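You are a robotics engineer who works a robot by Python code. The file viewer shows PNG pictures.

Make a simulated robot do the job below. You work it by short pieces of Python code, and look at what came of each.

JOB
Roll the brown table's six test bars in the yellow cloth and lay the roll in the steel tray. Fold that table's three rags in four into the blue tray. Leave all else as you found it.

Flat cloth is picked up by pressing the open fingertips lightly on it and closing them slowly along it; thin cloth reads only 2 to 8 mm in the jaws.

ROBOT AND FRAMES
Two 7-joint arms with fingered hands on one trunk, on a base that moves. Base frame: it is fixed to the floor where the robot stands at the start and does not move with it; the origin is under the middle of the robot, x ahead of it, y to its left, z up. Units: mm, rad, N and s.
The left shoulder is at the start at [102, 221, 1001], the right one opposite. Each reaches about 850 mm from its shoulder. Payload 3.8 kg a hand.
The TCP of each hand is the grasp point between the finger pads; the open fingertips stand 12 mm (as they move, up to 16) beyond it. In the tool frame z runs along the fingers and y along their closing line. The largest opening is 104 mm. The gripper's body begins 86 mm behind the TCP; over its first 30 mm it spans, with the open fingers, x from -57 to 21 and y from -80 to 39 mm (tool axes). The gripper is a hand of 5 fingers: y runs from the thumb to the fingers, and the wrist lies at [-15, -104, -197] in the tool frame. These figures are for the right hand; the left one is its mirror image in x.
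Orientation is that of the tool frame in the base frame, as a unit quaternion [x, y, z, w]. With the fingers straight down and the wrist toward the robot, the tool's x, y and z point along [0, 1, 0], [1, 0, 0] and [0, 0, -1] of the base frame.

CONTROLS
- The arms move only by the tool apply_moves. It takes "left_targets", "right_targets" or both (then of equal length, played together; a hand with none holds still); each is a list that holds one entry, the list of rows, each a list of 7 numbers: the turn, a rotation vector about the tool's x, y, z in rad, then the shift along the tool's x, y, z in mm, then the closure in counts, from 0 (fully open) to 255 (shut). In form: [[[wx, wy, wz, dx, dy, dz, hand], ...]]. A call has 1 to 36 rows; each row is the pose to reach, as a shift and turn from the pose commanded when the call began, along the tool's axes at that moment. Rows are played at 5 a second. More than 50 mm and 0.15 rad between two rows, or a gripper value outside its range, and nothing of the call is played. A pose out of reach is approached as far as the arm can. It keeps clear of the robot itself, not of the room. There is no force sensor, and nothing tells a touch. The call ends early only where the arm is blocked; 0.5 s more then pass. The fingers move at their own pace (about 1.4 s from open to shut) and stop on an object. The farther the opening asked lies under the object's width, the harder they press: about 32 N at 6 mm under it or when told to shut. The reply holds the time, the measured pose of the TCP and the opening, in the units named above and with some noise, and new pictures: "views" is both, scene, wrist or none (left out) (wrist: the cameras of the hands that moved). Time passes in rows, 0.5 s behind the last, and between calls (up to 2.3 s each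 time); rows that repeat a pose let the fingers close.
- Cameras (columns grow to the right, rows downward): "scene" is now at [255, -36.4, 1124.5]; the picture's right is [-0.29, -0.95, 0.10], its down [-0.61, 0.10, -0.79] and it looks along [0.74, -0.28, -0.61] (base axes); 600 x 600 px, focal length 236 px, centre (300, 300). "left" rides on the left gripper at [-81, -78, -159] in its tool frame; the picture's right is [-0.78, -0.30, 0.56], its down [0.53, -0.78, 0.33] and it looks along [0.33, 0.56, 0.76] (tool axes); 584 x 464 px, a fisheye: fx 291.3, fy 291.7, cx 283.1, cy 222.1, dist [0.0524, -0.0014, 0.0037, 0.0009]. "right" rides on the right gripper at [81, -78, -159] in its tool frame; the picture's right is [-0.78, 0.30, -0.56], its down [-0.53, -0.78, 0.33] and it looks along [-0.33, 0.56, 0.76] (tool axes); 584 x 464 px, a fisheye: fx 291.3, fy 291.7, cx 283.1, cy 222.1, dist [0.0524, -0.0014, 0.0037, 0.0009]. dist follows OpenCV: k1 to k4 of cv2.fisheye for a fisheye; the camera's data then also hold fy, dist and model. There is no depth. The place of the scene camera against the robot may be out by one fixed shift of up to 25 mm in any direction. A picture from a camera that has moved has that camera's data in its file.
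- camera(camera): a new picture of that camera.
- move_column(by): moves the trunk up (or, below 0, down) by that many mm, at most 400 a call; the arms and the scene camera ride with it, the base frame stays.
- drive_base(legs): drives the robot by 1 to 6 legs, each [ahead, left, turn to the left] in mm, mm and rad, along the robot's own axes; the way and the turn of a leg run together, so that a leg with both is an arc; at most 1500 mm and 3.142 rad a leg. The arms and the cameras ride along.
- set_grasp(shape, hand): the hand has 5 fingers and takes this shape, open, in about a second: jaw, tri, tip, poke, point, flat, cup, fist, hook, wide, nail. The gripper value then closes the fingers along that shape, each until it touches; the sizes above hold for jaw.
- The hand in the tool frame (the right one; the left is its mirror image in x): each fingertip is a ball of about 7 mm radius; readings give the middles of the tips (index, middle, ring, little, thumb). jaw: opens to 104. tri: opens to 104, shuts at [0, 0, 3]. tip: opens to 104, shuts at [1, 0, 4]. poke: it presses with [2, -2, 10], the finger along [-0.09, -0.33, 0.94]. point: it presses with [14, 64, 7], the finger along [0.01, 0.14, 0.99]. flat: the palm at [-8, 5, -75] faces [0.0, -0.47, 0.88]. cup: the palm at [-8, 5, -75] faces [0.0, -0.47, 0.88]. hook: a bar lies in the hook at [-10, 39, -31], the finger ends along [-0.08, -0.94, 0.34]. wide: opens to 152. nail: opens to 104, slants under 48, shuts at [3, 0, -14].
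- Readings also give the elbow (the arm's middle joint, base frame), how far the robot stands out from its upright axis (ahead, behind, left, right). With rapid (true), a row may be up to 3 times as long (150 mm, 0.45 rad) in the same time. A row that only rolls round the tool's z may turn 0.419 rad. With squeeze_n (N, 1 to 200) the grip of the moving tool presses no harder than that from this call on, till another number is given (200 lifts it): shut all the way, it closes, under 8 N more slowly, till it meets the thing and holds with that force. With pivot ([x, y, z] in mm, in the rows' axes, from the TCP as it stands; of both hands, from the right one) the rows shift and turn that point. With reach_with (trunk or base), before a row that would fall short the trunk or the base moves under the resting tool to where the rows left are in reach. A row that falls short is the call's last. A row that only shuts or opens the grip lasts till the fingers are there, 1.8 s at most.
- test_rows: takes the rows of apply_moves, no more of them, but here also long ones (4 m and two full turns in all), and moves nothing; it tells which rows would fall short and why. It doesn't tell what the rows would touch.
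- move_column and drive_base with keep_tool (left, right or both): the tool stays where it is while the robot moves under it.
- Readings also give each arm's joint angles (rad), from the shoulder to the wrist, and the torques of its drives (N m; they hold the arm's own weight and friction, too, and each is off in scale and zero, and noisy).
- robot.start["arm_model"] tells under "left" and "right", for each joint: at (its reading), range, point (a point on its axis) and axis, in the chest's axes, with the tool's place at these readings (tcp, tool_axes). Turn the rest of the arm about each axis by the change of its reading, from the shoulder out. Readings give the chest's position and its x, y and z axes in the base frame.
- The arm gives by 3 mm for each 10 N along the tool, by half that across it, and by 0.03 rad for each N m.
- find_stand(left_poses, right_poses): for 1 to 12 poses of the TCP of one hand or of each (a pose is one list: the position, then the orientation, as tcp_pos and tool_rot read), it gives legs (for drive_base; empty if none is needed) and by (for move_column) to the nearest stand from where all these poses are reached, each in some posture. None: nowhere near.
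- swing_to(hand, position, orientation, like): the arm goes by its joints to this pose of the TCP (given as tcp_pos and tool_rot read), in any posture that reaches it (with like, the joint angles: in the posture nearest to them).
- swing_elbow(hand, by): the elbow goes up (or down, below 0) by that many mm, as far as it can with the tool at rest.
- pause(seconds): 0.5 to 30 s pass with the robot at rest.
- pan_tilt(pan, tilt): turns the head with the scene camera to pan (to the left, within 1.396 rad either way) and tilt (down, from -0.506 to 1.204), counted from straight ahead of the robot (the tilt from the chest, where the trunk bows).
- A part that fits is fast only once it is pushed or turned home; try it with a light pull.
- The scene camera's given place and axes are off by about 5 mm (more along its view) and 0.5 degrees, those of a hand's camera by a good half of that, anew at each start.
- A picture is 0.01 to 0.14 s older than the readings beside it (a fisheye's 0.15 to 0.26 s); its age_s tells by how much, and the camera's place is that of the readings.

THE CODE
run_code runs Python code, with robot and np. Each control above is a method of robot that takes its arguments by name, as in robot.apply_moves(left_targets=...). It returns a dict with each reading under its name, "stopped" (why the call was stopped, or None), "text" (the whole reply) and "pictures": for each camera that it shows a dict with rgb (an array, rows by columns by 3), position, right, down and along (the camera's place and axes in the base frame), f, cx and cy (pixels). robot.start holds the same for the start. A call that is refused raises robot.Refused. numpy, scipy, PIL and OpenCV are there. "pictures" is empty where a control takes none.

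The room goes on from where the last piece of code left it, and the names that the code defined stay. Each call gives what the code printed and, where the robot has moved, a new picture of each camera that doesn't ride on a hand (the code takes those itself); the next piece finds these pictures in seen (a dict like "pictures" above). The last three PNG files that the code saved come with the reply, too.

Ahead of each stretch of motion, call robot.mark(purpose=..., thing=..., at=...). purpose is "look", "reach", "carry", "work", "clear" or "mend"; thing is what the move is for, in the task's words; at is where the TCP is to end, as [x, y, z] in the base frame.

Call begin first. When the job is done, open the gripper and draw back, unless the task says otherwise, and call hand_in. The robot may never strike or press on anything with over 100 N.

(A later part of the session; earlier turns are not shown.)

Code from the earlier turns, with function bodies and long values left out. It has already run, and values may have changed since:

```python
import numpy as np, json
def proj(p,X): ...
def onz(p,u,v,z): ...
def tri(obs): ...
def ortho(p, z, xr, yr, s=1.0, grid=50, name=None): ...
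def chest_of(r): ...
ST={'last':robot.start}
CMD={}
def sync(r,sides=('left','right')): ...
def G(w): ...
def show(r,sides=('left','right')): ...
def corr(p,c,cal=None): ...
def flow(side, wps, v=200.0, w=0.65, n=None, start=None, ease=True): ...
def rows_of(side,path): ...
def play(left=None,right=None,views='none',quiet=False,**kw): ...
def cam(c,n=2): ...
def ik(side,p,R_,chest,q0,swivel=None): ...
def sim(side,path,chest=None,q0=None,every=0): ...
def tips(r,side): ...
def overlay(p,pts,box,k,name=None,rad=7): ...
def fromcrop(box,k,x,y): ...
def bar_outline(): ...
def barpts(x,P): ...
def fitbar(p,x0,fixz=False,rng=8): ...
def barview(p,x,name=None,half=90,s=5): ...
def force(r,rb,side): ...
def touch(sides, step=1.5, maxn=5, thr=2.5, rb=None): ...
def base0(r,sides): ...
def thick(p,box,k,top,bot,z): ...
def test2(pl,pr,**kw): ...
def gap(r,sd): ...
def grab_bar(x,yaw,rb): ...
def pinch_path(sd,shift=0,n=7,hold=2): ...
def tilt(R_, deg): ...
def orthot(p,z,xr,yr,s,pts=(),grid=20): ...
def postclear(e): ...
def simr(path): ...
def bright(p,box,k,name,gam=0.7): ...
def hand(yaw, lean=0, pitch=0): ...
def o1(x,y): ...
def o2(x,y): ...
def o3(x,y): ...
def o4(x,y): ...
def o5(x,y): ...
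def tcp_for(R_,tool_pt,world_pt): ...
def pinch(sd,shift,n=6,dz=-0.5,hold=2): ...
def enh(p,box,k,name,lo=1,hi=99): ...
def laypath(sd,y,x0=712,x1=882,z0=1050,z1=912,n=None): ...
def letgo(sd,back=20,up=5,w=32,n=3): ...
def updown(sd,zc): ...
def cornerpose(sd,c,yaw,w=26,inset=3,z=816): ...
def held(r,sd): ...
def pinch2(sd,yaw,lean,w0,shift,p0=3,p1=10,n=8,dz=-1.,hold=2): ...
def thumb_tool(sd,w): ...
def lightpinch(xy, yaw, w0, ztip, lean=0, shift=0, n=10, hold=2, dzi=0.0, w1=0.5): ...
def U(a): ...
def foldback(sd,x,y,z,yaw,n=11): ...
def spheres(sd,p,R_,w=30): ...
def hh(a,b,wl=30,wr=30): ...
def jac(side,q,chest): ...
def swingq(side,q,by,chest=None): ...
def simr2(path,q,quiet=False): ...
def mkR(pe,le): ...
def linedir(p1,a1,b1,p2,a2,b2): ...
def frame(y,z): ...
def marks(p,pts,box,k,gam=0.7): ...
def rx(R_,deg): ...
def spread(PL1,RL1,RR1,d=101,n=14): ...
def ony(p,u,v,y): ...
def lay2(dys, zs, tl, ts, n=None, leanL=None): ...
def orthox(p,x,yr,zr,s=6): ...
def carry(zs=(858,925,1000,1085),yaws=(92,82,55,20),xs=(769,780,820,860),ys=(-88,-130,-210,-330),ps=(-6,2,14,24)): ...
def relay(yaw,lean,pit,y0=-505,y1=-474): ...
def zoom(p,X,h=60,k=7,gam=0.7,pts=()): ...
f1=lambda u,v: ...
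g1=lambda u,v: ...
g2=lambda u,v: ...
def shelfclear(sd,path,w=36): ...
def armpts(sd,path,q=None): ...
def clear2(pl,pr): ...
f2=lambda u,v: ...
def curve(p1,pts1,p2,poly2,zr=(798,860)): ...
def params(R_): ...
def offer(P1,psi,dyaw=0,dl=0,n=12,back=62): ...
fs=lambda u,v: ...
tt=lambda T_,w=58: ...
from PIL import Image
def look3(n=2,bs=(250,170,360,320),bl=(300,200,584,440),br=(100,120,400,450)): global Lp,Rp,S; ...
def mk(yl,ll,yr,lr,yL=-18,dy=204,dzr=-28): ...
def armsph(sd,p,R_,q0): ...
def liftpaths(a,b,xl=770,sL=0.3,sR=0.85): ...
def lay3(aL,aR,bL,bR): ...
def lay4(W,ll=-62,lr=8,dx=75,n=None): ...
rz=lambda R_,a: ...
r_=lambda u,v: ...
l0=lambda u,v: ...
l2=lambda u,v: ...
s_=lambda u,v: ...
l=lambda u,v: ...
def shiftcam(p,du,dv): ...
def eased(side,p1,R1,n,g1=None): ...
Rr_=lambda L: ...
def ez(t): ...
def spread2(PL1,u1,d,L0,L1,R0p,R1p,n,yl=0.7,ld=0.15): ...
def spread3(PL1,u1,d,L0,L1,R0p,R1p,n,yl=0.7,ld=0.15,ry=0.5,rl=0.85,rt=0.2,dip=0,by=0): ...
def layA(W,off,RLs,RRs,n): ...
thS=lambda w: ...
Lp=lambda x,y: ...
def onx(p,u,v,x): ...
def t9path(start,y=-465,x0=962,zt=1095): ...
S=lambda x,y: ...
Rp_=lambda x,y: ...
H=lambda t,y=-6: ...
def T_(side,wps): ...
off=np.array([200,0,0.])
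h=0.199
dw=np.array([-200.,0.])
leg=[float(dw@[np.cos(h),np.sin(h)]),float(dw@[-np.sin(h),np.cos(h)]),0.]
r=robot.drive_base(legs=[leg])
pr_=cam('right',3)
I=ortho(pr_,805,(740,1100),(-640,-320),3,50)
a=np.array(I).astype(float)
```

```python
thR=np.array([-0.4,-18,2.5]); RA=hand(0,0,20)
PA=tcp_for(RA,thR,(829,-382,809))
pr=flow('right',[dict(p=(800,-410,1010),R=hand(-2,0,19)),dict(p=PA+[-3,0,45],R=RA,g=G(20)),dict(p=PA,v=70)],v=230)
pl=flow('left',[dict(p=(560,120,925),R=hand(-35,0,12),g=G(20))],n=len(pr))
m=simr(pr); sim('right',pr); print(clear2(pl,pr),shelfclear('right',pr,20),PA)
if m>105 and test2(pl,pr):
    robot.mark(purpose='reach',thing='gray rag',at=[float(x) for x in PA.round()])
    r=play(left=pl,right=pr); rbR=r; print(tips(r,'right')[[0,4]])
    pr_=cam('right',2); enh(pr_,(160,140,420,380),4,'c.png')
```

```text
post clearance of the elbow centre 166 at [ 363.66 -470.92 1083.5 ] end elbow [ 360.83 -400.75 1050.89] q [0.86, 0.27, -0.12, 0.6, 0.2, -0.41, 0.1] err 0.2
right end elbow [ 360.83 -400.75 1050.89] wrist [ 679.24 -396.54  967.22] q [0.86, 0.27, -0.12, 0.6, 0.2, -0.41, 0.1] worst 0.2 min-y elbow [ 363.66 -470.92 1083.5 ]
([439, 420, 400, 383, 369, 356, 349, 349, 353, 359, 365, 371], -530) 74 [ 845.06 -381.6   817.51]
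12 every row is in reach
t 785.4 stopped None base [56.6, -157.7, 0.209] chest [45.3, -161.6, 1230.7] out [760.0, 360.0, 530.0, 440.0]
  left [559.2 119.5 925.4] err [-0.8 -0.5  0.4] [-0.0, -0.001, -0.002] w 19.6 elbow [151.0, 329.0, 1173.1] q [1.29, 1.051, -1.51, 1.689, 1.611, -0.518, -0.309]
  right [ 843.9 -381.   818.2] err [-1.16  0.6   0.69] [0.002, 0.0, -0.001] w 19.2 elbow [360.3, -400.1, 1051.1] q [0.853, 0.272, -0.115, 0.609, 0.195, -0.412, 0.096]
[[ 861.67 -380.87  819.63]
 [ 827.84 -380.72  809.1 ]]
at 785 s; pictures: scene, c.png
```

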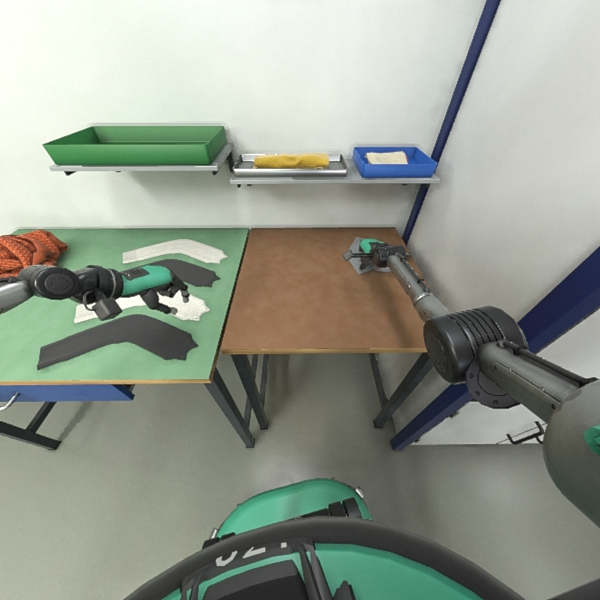

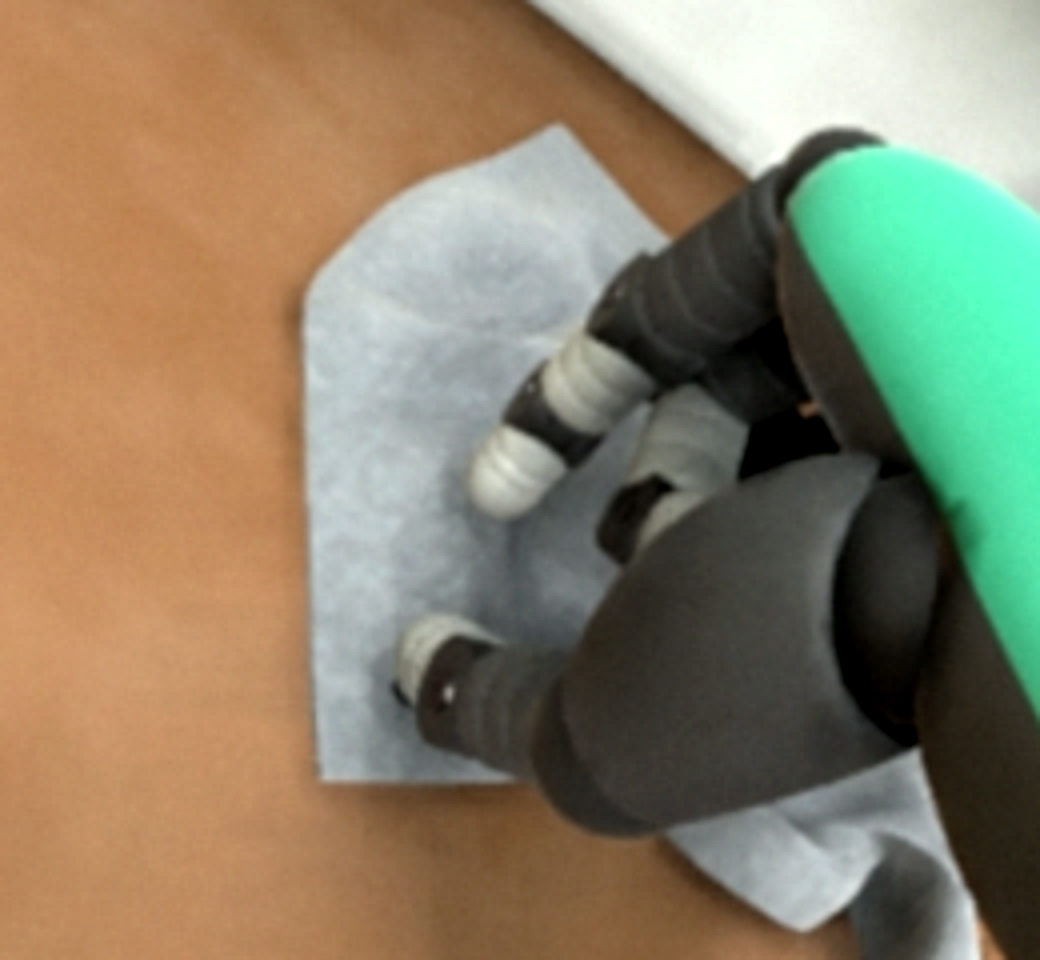

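```python
ST['e0right']=0.6
res=touch('right',step=2.0,maxn=4,thr=3.0,rb=rbR); print(res,tips(ST['last'],'right')[4])
```

```text
right z 817.5 F -0.0 +- 0.4 give 0.1 -> 0.0
   right z 815.5 F -0.1 +- 0.4 give -0.2 -> -0.2
   right z 813.5 F 0.2 +- 0.4 give 0.3 -> 0.3
   right z 811.5 F 1.4 +- 0.4 give 1.6 -> 1.8
   right z 809.5 F 3.5 +- 0.4 give 3.2 -> 4.2
{'right': np.float64(810.7576803132073)} [ 829.38 -380.9   804.27]
at 788 s; pictures: scene
```

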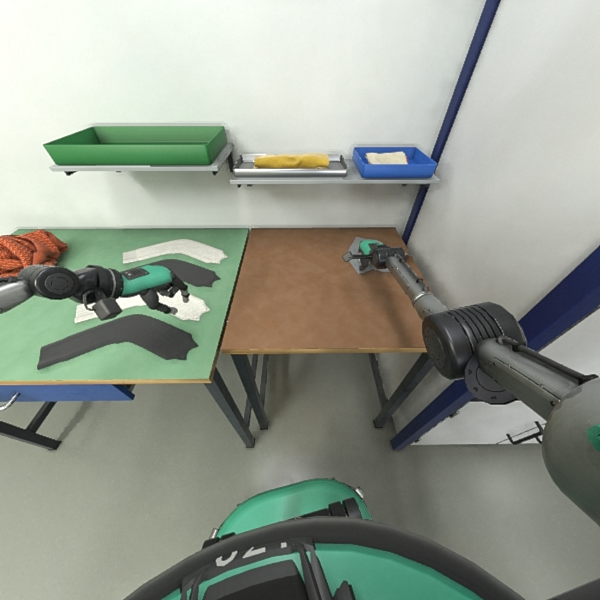

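```python
z=CMD['right'][0][2]
pr=flow('right',[dict(p=(838,-345,z),v=90),dict(p=(815,-245,z)),dict(p=(750,-135,z)),dict(p=(700,-88,z)),dict(p=(680,-72,z),v=80)],v=140)
pl=[tuple(CMD['left'])]; m=simr(pr); c=clear2(pl,pr); print(c)
if m>105 and min(c[0])>20 and test2(pl,pr):
    robot.mark(purpose='work',thing='gray rag',at=[680,-72,round(z)])
    r=play(right=pr); print(force(r,rbR,'right'))
    ps=cam('scene',3); pr_=cam('right',2); pl_=cam('left',2)
    I=ortho(ps,805,(520,960),(-440,20),2.4,50); a=np.array(I).astype(float); Image.fromarray(np.clip((a-20)*1.5,0,255).astype(np.uint8)).save('a.png'); enh(pl_,(150,0,500,300),3,'c.png')
```

```text
post clearance of the elbow centre 242 at [ 360.97 -390.7  1052.22] end elbow [ 232.4  -255.8   979.43] q [0.43, -0.29, -0.23, 1.17, -0.82, -0.78, 0.79] err 0.0
([356, 338, 316, 289, 260, 233, 207, 181, 154, 130, 106, 84, 69, 60, 56], -450)
15 every row is in reach
t 791.2 stopped None base [56.6, -157.7, 0.209] chest [44.5, -161.8, 1231.0] out [660.0, 360.0, 530.0, 360.0]
  right [679.3 -70.9 815.3] err [-0.7   1.1   5.79] [-0.005, 0.004, 0.001] w 21.7 elbow [285.1, -322.0, 986.0] q [0.578, 0.01, -0.695, 1.189, -0.517, -0.979, 1.098]
(8.03061834910221, 0.4564359242020234)
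at 791 s; pictures: scene, a.png, c.png
```

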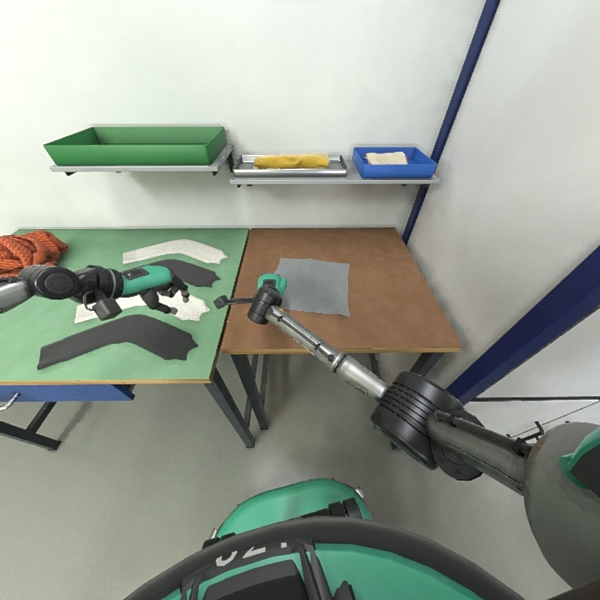

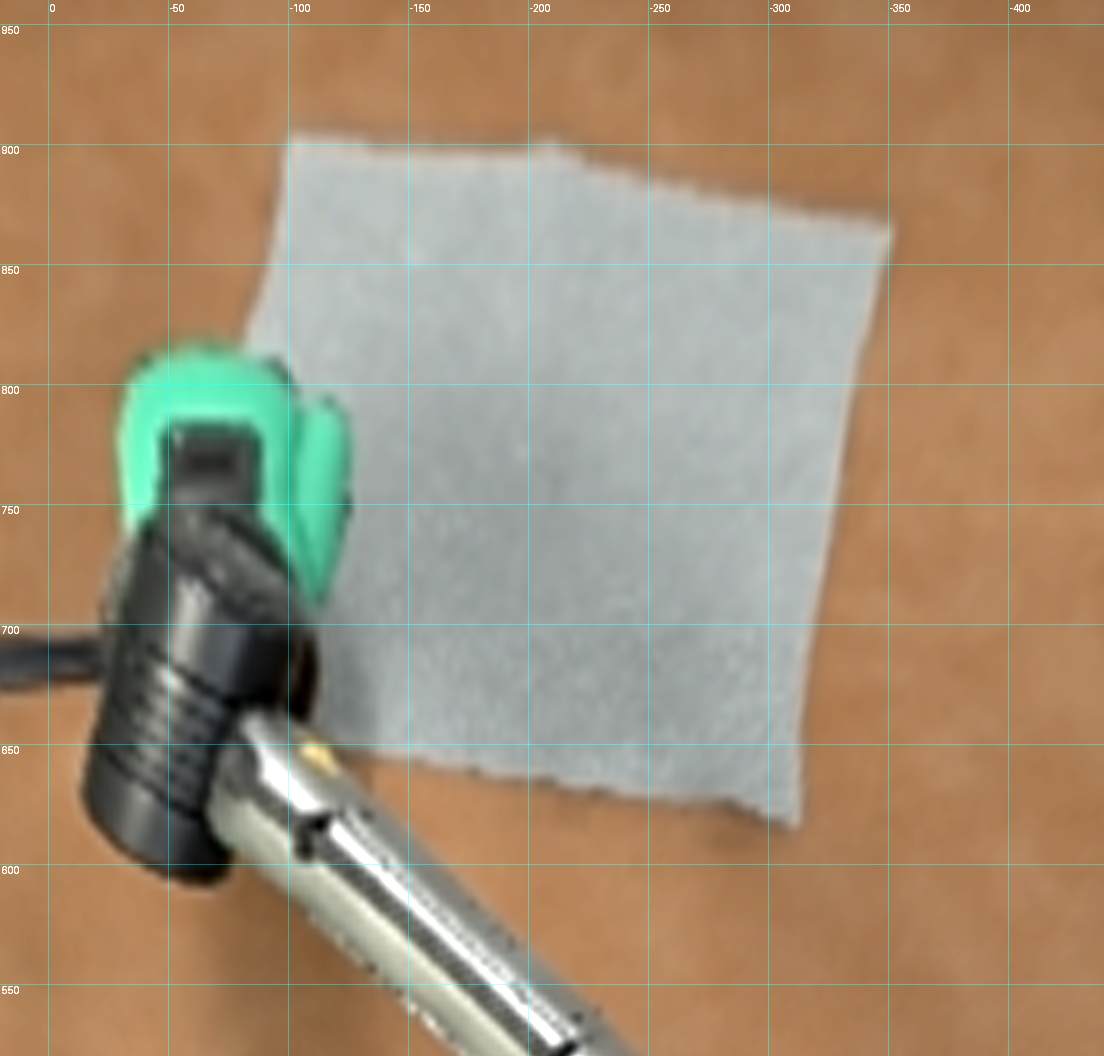

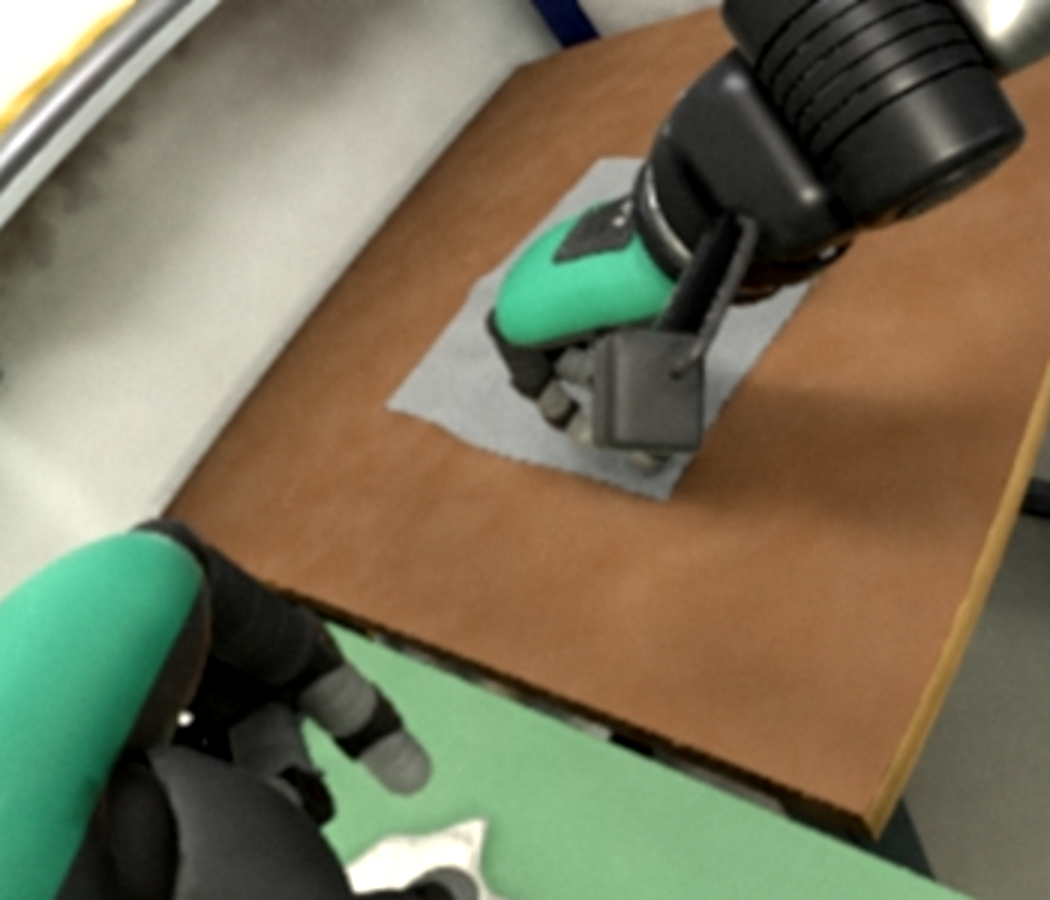

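```python
pr_=cam('right',3)
I=ortho(pr_,799,(580,780),(-200,0),4,20); a=np.array(I).astype(float); Image.fromarray(np.clip((a-20)*1.5,0,255).astype(np.uint8)).save('a.png')
print(onz(pl_,150+668/3,498/3,802),onz(pl_,150+388/3,407/3,802),onz(pl_,150+598/3,158/3,802),tips(ST['last'],'right')[4])
```

```text
[647.33 -52.51 802.  ] [891.88 -92.74 802.  ] [ 859.71 -340.97  802.  ] [663.79 -70.78 807.65]
at 791 s; pictures: a.png
```

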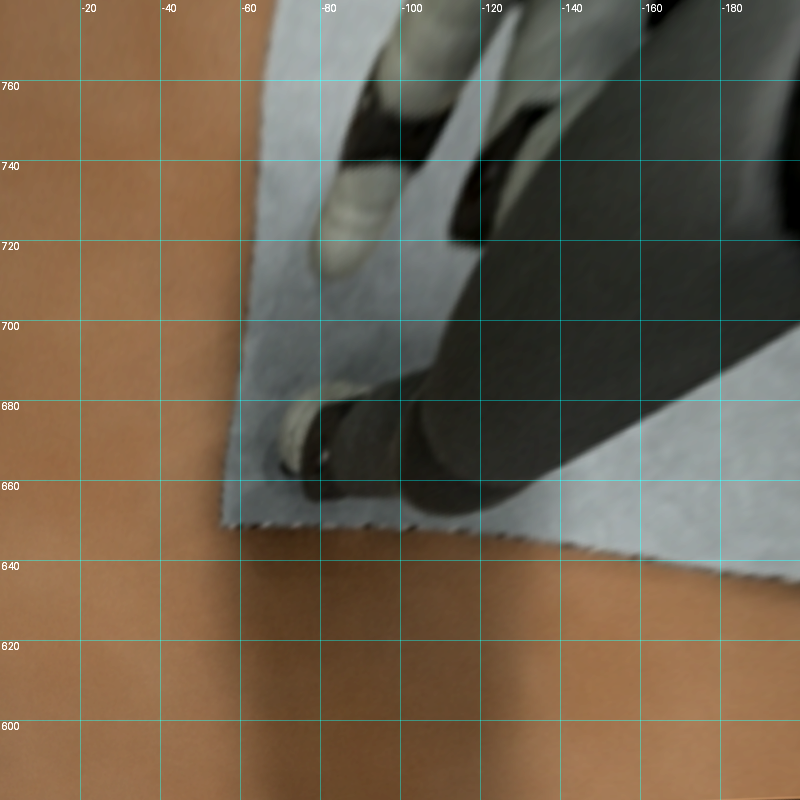

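```python
thL=np.array([0.3,-18,2.5]); RLp=hand(-22,0,22); RRp=hand(3,0,20)
PLp=tcp_for(RLp,thL,(696,-88,805)); PRp=tcp_for(RRp,thR,(669,-288,802.5))
p0=CMD['right'][0]
pr=flow('right',[dict(p=p0+[0,-4,24],t=0.4),dict(p=(683,-180,845),R=RRp),dict(p=PRp+[0,4,24]),dict(p=PRp,t=0.6)],v=190,n=12)
pl=flow('left',[dict(p=(575,105,920),t=0.45),dict(p=(650,0,880),R=RLp),dict(p=PLp+[-3,5,24]),dict(p=PLp,t=0.6)],v=190,n=13)
m=simr(pr); c=clear2(pl,pr); print(c); sim('left',pl)
PLe=tcp_for(RLp,thL,(527,-45,805)); PRe=tcp_for(RRp,thR,(524,-247,802.5))
dl=[(PLp+(PLe-PLp)*(0.5*ez(t)+0.5*t),RLp,G(20)) for t in np.linspace(0,1,10)[1:]]; dr=[(PRp+(PRe-PRp)*(0.5*ez(t)+0.5*t),RRp,G(20)) for t in np.linspace(0,1,10)[1:]]
pr_f=pr+[pr[-1]]*(len(pl)-len(pr)); simr(pr_f+dr); print(clear2(pl+dl,pr_f+dr)); ok=test2(pl+dl,pr_f+dr)
```

```text
post clearance of the elbow centre 230 at [ 245.31 -488.31  987.15] end elbow [ 241.82 -484.58  983.7 ] q [0.31, 0.52, -0.47, 1.58, -0.1, -0.78, 0.85] err 0.2
([54, 53, 61, 81, 87, 72, 71, 62, 39, 32, 30, 29, 29], -548)
left end elbow [ 280.94  120.51 1072.31] wrist [557.71 -16.36 957.83] q [1.05, 0.13, -1.4, 0.84, 0.54, -0.27, 0.6] worst 0.2 min-y elbow [ 280.94  120.51 1072.31]
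post clearance of the elbow centre 230 at [ 245.31 -488.31  987.15] end elbow [ 144.   -503.56  967.52] q [-0.07, 0.52, -0.49, 2.03, -0.41, -0.97, 1.01] err 0.0
([54, 53, 61, 81, 87, 72, 71, 62, 39, 32, 30, 29, 29, 29, 29, 29, 30, 30, 31, 32, 32, 33], -563)
22 every row is in reach
at 791 s; pictures: scene
```

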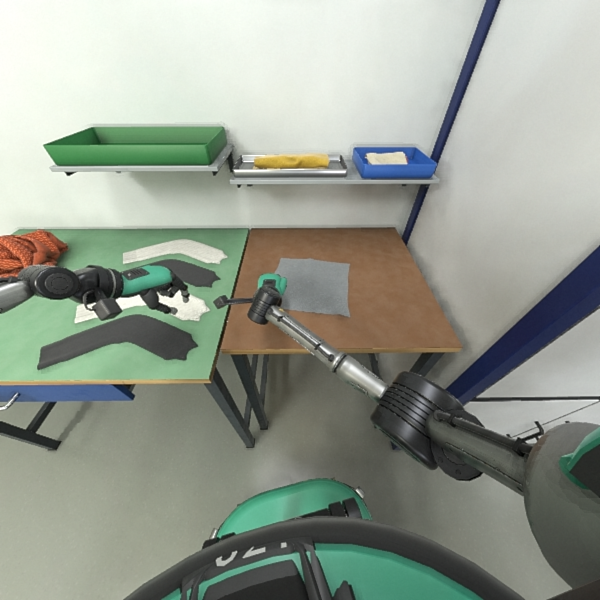

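```python
robot.mark(purpose='reach',thing='gray rag',at=[float(x) for x in PRp.round()])
r=play(left=pl,right=pr); print(tips(r,'left')[4],tips(r,'right')[4])
```

```text
t 794.3 stopped None base [56.5, -157.7, 0.209] chest [44.0, -161.6, 1230.5] out [690.0, 360.0, 350.0, 440.0]
  left [708.9 -94.6 817.2] err [-1.59 -0.42  3.14] [0.001, -0.001, 0.002] w 19.8 elbow [280.0, 123.0, 1070.0] q [1.047, 0.138, -1.375, 0.866, 0.546, -0.29, 0.572]
  right [ 683.1 -286.4  813.4] err [-1.92  0.36  2.39] [-0.001, 0.002, 0.004] w 20.9 elbow [245.0, -490.9, 988.3] q [0.325, 0.555, -0.504, 1.592, -0.099, -0.794, 0.89]
[695.43 -89.67 809.16] [ 667.87 -286.83  804.97]
at 794 s; pictures: scene
```

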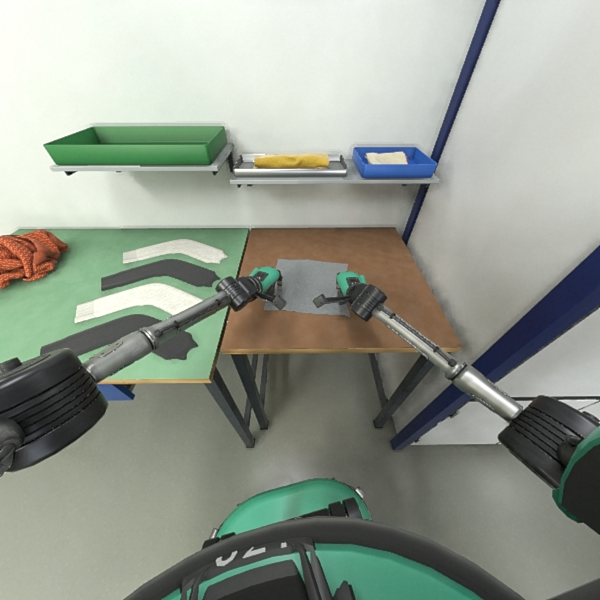

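```python
robot.mark(purpose='work',thing='gray rag',at=[float(x) for x in PRe.round()])
r=play(left=dl,right=dr); print(tips(r,'left')[4],tips(r,'right')[4])
ps=cam('scene',3); pr_=cam('right',2); pl_=cam('left',2)
def br(I,name,k=1.5): a=np.array(I).astype(float); Image.fromarray(np.clip((a-20)*k,0,255).astype(np.uint8)).save(name)
br(ortho(ps,802,(440,780),(-320,40),2.6,50),'a.png'); br(ortho(pr_,799,(440,780),(-320,40),2.6,50),'b.png'); br(ortho(pl_,802,(440,780),(-320,40),2.6,50),'c.png')
```

```text
t 796.6 stopped None base [56.6, -157.7, 0.209] chest [44.3, -161.7, 1230.2] out [530.0, 360.0, 450.0, 440.0]
  left [541.7 -52.  818.1] err [ 0.21 -0.82  4.04] [-0.006, 0.001, 0.002] w 18.2 elbow [148.1, 241.9, 1022.0] q [0.616, 0.648, -1.154, 1.763, 0.072, -0.562, 0.829]
  right [ 539.  -245.1  815. ] err [-1.02  0.66  3.99] [-0.002, 0.004, -0.0] w 21.1 elbow [152.9, -513.3, 972.9] q [-0.052, 0.569, -0.522, 2.046, -0.398, -0.991, 1.052]
[528.22 -47.37 808.8 ] [ 523.79 -245.59  806.54]
at 797 s; pictures: scene, a.png, b.png, c.png
```

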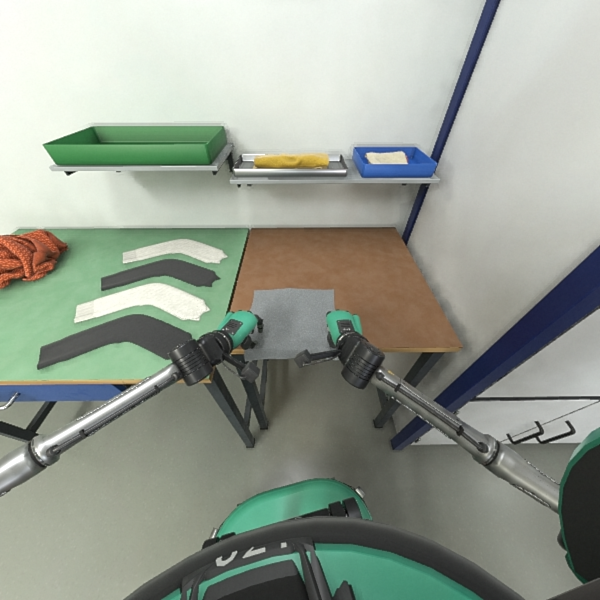

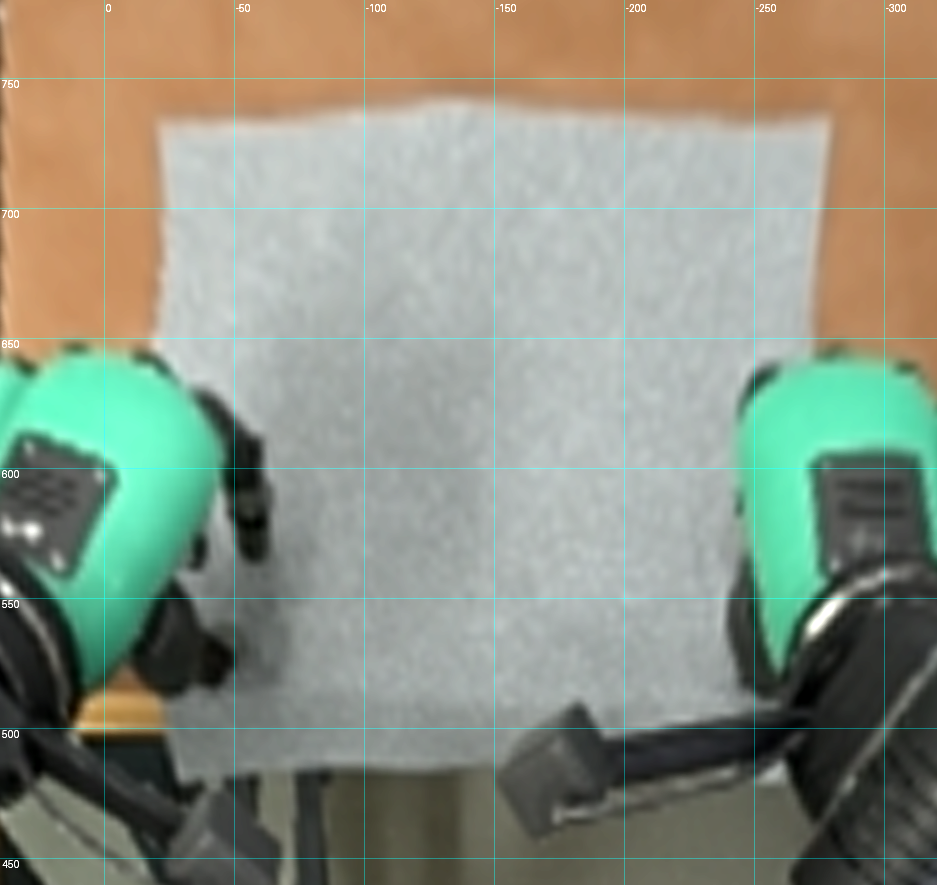

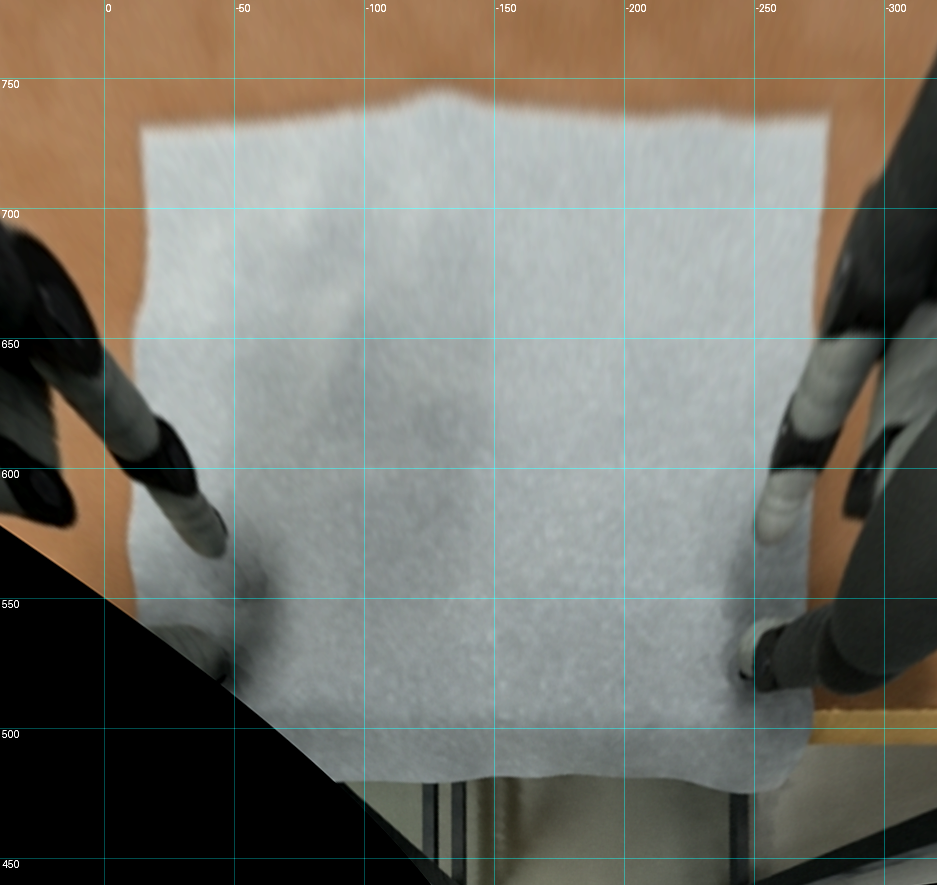

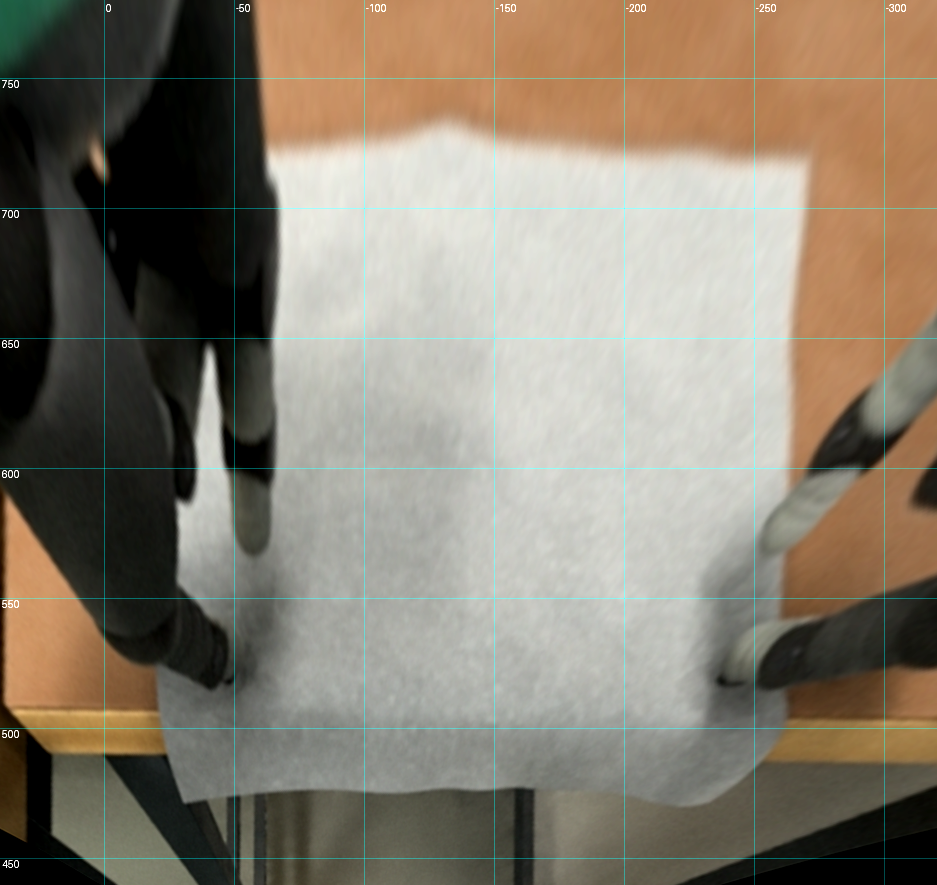

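```python
def o2px(p,z,col,row,xr=(440,780),yr=(-320,40),s=2.6): return proj(p,np.array([xr[1]-row/s,yr[1]-col/s,z]))
print('A',tri([(ps,*o2px(ps,802,180,783)),(pl_,*o2px(pl_,802,184,803))]))
E=curve(pr_,[o2px(pr_,799,c,r_) for c,r_ in ((345,781),(500,776),(650,776),(740,793),(785,783))],pl_,[o2px(pl_,802,c,r_) for c,r_ in ((184,803),(300,789),(550,787),(640,797),(695,806),(745,775),(785,725))],zr=(755,805)); print(E.round(0))
enh(pr_,(150,280,330,440),5,'b.png'); enh(pl_,(330,150,584,464),3,'c.png')
RLs=hand(-12,0,62); RRs=hand(12,0,62); thSL=lambda w:np.array([0.3,-(w+15)/2,2.8])
gl=tcp_for(RLs,thSL(50),(462,-30,757)); gr=tcp_for(RRs,thS(50),(460,-260,753)); print(gl,gr)
pL=CMD['left'][0]; pR=CMD['right'][0]
pl=flow('left',[dict(p=pL+[-3,0,26],t=0.4),dict(p=(490,-35,862),R=hand(-17,0,38)),dict(p=(452,-28,832),R=hand(-13,0,55),g=G(50)),dict(p=gl,R=RLs,v=110)],v=160,n=11)
pr=flow('right',[dict(p=pR+[-3,0,26],t=0.4),dict(p=(488,-255,860),R=hand(7,0,37)),dict(p=(450,-261,828),R=hand(11,0,55),g=G(50)),dict(p=gr,R=RRs,v=110)],v=160,n=11)
m=simr(pr); print(clear2(pl,pr)); sim('left',pl)
print([np.round(p+R_.apply([0,-(104*(1-g/255)+15)/2,3]))[[0,2]].tolist() for p,R_,g in pr])
test2(pl+[(pl[-1][0]+[40,-8,0],RLs,G(50))],pr+[(pr[-1][0]+[40,8,0],RRs,G(50))])
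```

```text
A (array([500.4 , -17.59, 760.07]), [2.3, 2.3])
[[ 479.  -94.  801.]
 [ 485. -151.  792.]
 [ 496. -218.  772.]
 [ 486. -256.  776.]
 [ 501. -290.  755.]]
[474.44 -32.95 787.01] [ 472.42 -256.95  783.01]
post clearance of the elbow centre 297 at [ 155.51 -516.22  974.69] end elbow [  90.83 -523.34  979.9 ] q [-0.29, 0.57, -0.67, 1.64, -2.04, -0.98, 2.41] err 0.0
([33, 33, 36, 49, 62, 71, 79, 83, 83, 81, 76], -610)
left end elbow [-14.51 -38.74 957.76] wrist [259.28  28.1  787.39] q [-0.3, -0.32, 0.09, 1.51, -1.01, 0.77, 0.64] worst 0.2 min-y elbow [-14.51 -38.74 957.76]
[[524.0, 814.0], [522.0, 824.0], [517.0, 833.0], [499.0, 842.0], [480.0, 847.0], [462.0, 840.0], [444.0, 824.0], [435.0, 804.0], [437.0, 788.0], [445.0, 772.0], [460.0, 753.0]]
12 right hand would fall short: row 11 (row 11: the arm would meet the robot's body; short by 3.0 mm and 0.0 rad; another posture of the arm reaches the last pose; with reach_with the robot looks for a place from which the rows are in reach)
at 797 s; pictures: scene, b.png, c.png
```

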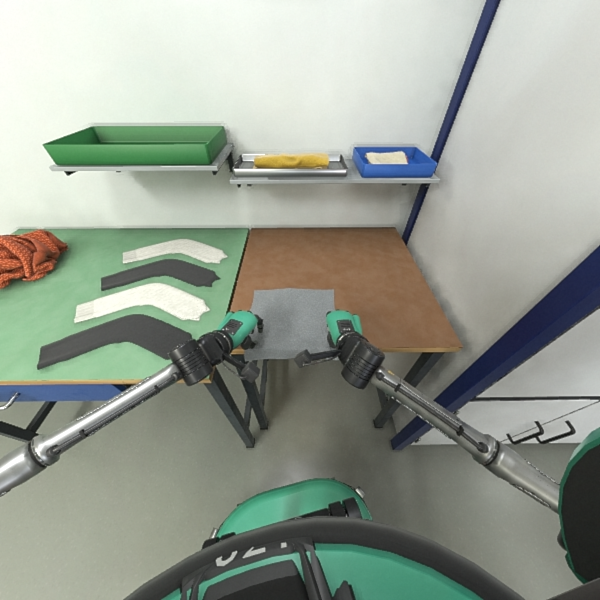

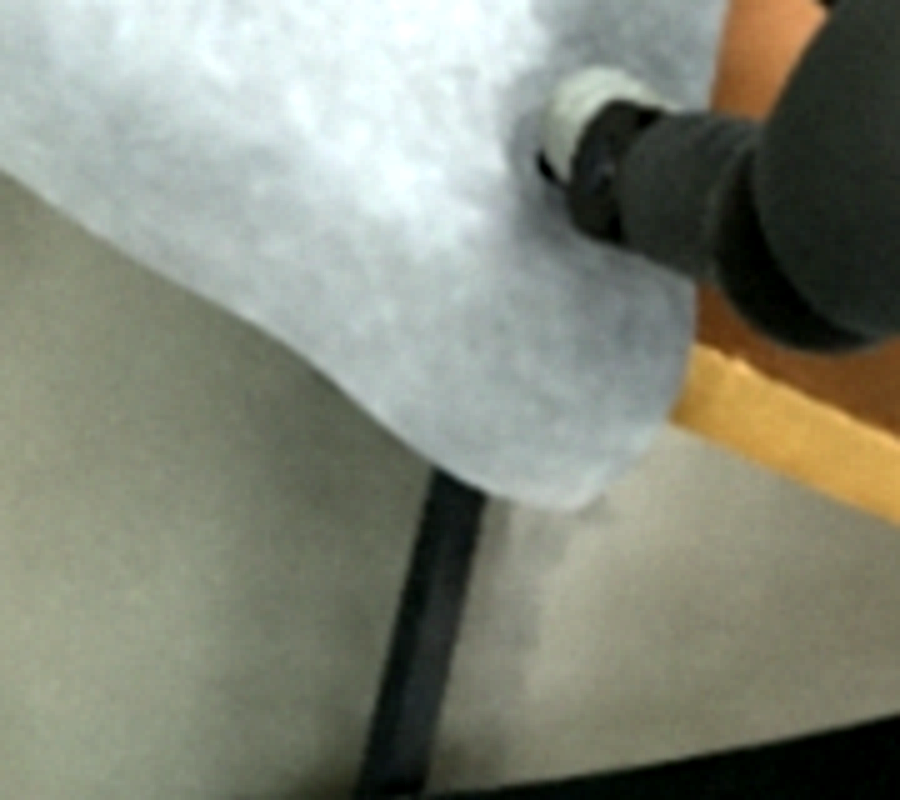

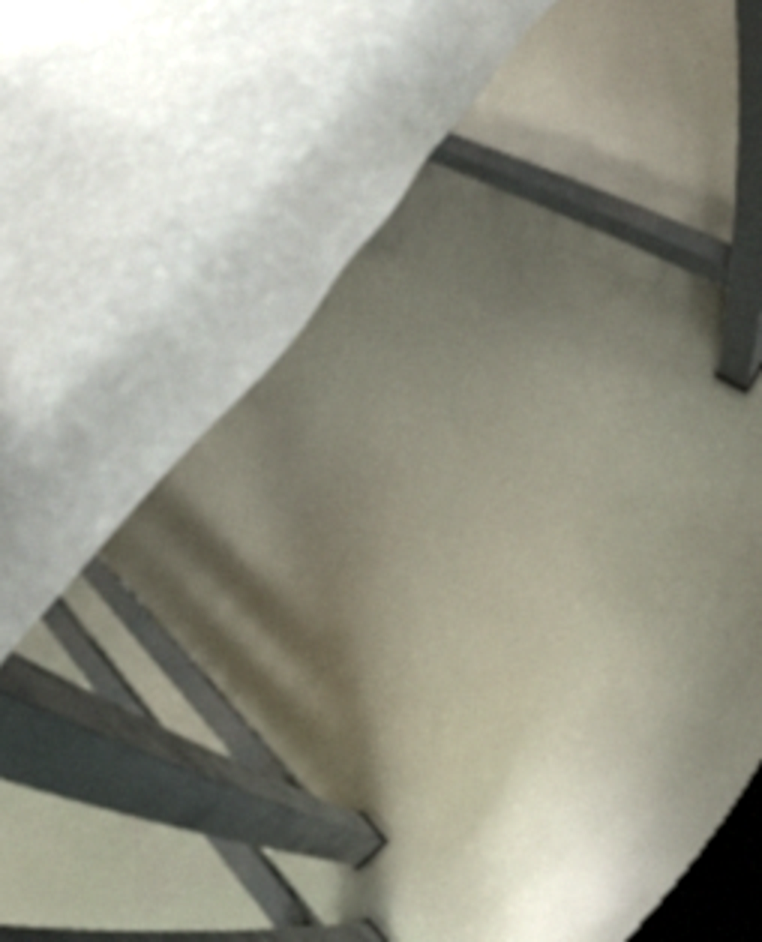

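```python
def pregrasp(yl,tl,yr,tr,w=58,zl=748,zr=745,xl=468,xr=466):
    RLs=hand(yl,0,tl); RRs=hand(yr,0,tr)
    gl=tcp_for(RLs,thSL(w),(xl,-31,zl)); gr=tcp_for(RRs,thS(w),(xr,-258,zr))
    pl=flow('left',[dict(p=pL+[-3,0,26],t=0.4),dict(p=(495,-37,860),R=hand((yl-22)/2,0,38)),dict(p=gl+[-17,2,48],R=hand(yl-1,0,tl-6),g=G(w)),dict(p=gl,R=RLs,v=110)],v=160,n=11)
    pr=flow('right',[dict(p=pR+[-3,0,26],t=0.4),dict(p=(493,-253,858),R=hand((yr+3)/2,0,37)),dict(p=gr+[-17,-2,48],R=hand(yr,0,tr-6),g=G(w)),dict(p=gr,R=RRs,v=110)],v=160,n=11)
    return pl,pr,RLs,RRs
for a in ((-12,62,5,62),(-15,55,5,55),(-15,50,0,58),(-15,52,10,52)):
    pl,pr,RLs,RRs=pregrasp(*a); print(a,min(clear2(pl,pr)[0]),hh(pl[-1],pr[-1])[0])
    test2(pl+[(pl[-1][0]+[38,-5,0],RLs,G(58))],pr+[(pr[-1][0]+[38,5,0],RRs,G(58))])
```

```text
(-12, 62, 5, 62) 33 50
12 right hand would fall short: row 11, 12 (row 11: the arm would meet the robot's body; short by 21.0 mm and 0.035 rad; another posture of the arm reaches the last pose; with reach_with the robot looks for a place from which the rows are in reach)
(-15, 55, 5, 55) 33 58
12 every row is in reach
(-15, 50, 0, 58) 32 45
12 right hand would fall short: row 11 (row 11: the arm would meet the robot's body; short by 6.0 mm and 0.017 rad; another posture of the arm reaches the last pose; with reach_with the robot looks for a place from which the rows are in reach)
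(-15, 52, 10, 52) 33 72
12 every row is in reach
at 797 s; pictures: scene
```

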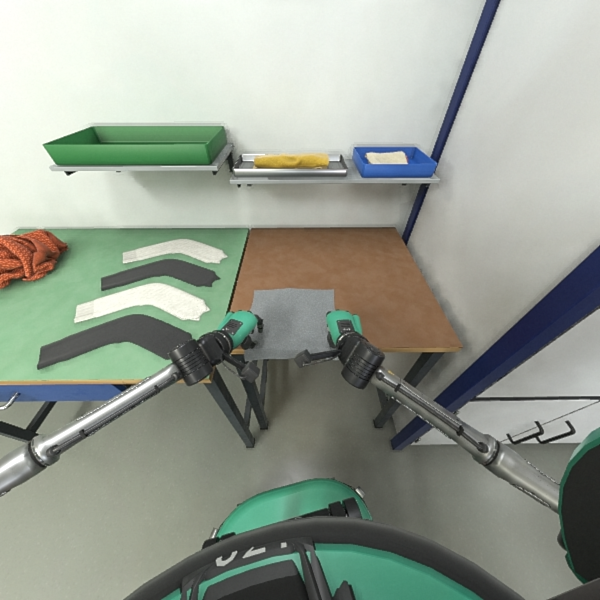

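```python
pl,pr,RLs,RRs=pregrasp(-12,55,8,55,w=68); c=clear2(pl,pr); m=simr(pr); print(c)
for pth in (pl,pr): print([np.round(p+R_.apply([0,-(104*(1-g/255)+15)/2,3]))[[0,2]].tolist() for p,R_,g in pth], np.round(pth[-1][0]+pth[-1][1].apply([0,41,3])))
if min(c[0])>20 and test2(pl+[(pl[-1][0]+[38,-5,0],RLs,G(68))],pr+[(pr[-1][0]+[38,5,0],RRs,G(68))]):
    robot.mark(purpose='reach',thing='gray rag',at=[float(x) for x in pr[-1][0].round()])
    r=play(left=pl,right=pr); tl_=tips(r,'left'); tp=tips(r,'right'); print(tl_[[0,4]],tp[[0,4]])
    ps=cam('scene',2); pr_=cam('right',2); pl_=cam('left',2)
    Image.fromarray(marks(pr_,[tp[0],tp[4],(508,-290,800),(508,-290,776)],(120,120,400,400),4,0.7)).save('b.png')
    Image.fromarray(marks(pl_,[tl_[0],tl_[4],(508,0,800),(508,0,776)],(170,120,450,400),4,0.7)).save('c.png')
    Image.fromarray(marks(ps,[tp[0],tp[4],tl_[0],tl_[4],(510,-140,800)],(220,320,370,400),7,0.8)).save('a.png')
```

```text
post clearance of the elbow centre 297 at [ 155.41 -515.88  974.48] end elbow [  87.32 -516.58  976.39] q [-0.29, 0.54, -0.62, 1.73, -1.83, -0.87, 2.21] err 0.0
([33, 33, 34, 41, 51, 57, 61, 62, 61, 59, 56], -600)
[[527.0, 815.0], [526.0, 825.0], [523.0, 833.0], [511.0, 840.0], [494.0, 846.0], [478.0, 844.0], [458.0, 822.0], [448.0, 796.0], [450.0, 781.0], [456.0, 765.0], [468.0, 748.0]] [514. -41. 815.]
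[[524.0, 813.0], [523.0, 823.0], [520.0, 831.0], [508.0, 838.0], [491.0, 844.0], [475.0, 842.0], [456.0, 820.0], [446.0, 794.0], [448.0, 778.0], [454.0, 762.0], [466.0, 745.0]] [ 513. -251.  812.]
12 every row is in reach
t 801.6 stopped None base [56.6, -157.7, 0.209] chest [44.6, -161.8, 1231.1] out [480.0, 360.0, 350.0, 440.0]
  left [488.4 -36.1 784.3] err [-0.58 -0.33  0.7 ] [-0.004, -0.003, 0.0] w 68.6 elbow [-14.9, 108.0, 944.0] q [-0.183, 0.236, -0.473, 1.574, 0.304, 0.37, -0.195]
  right [ 485.1 -254.5  782.1] err [-2.14  0.11  1.5 ] [-0.001, 0.002, -0.002] w 70.1 elbow [90.0, -519.9, 979.0] q [-0.288, 0.555, -0.642, 1.733, -1.819, -0.89, 2.204]
[[514.35 -42.05 815.13]
 [467.12 -32.18 748.56]] [[ 511.3  -250.74  813.87]
 [ 463.9  -257.75  746.7 ]]
at 802 s; pictures: scene, b.png, c.png, a.png
```

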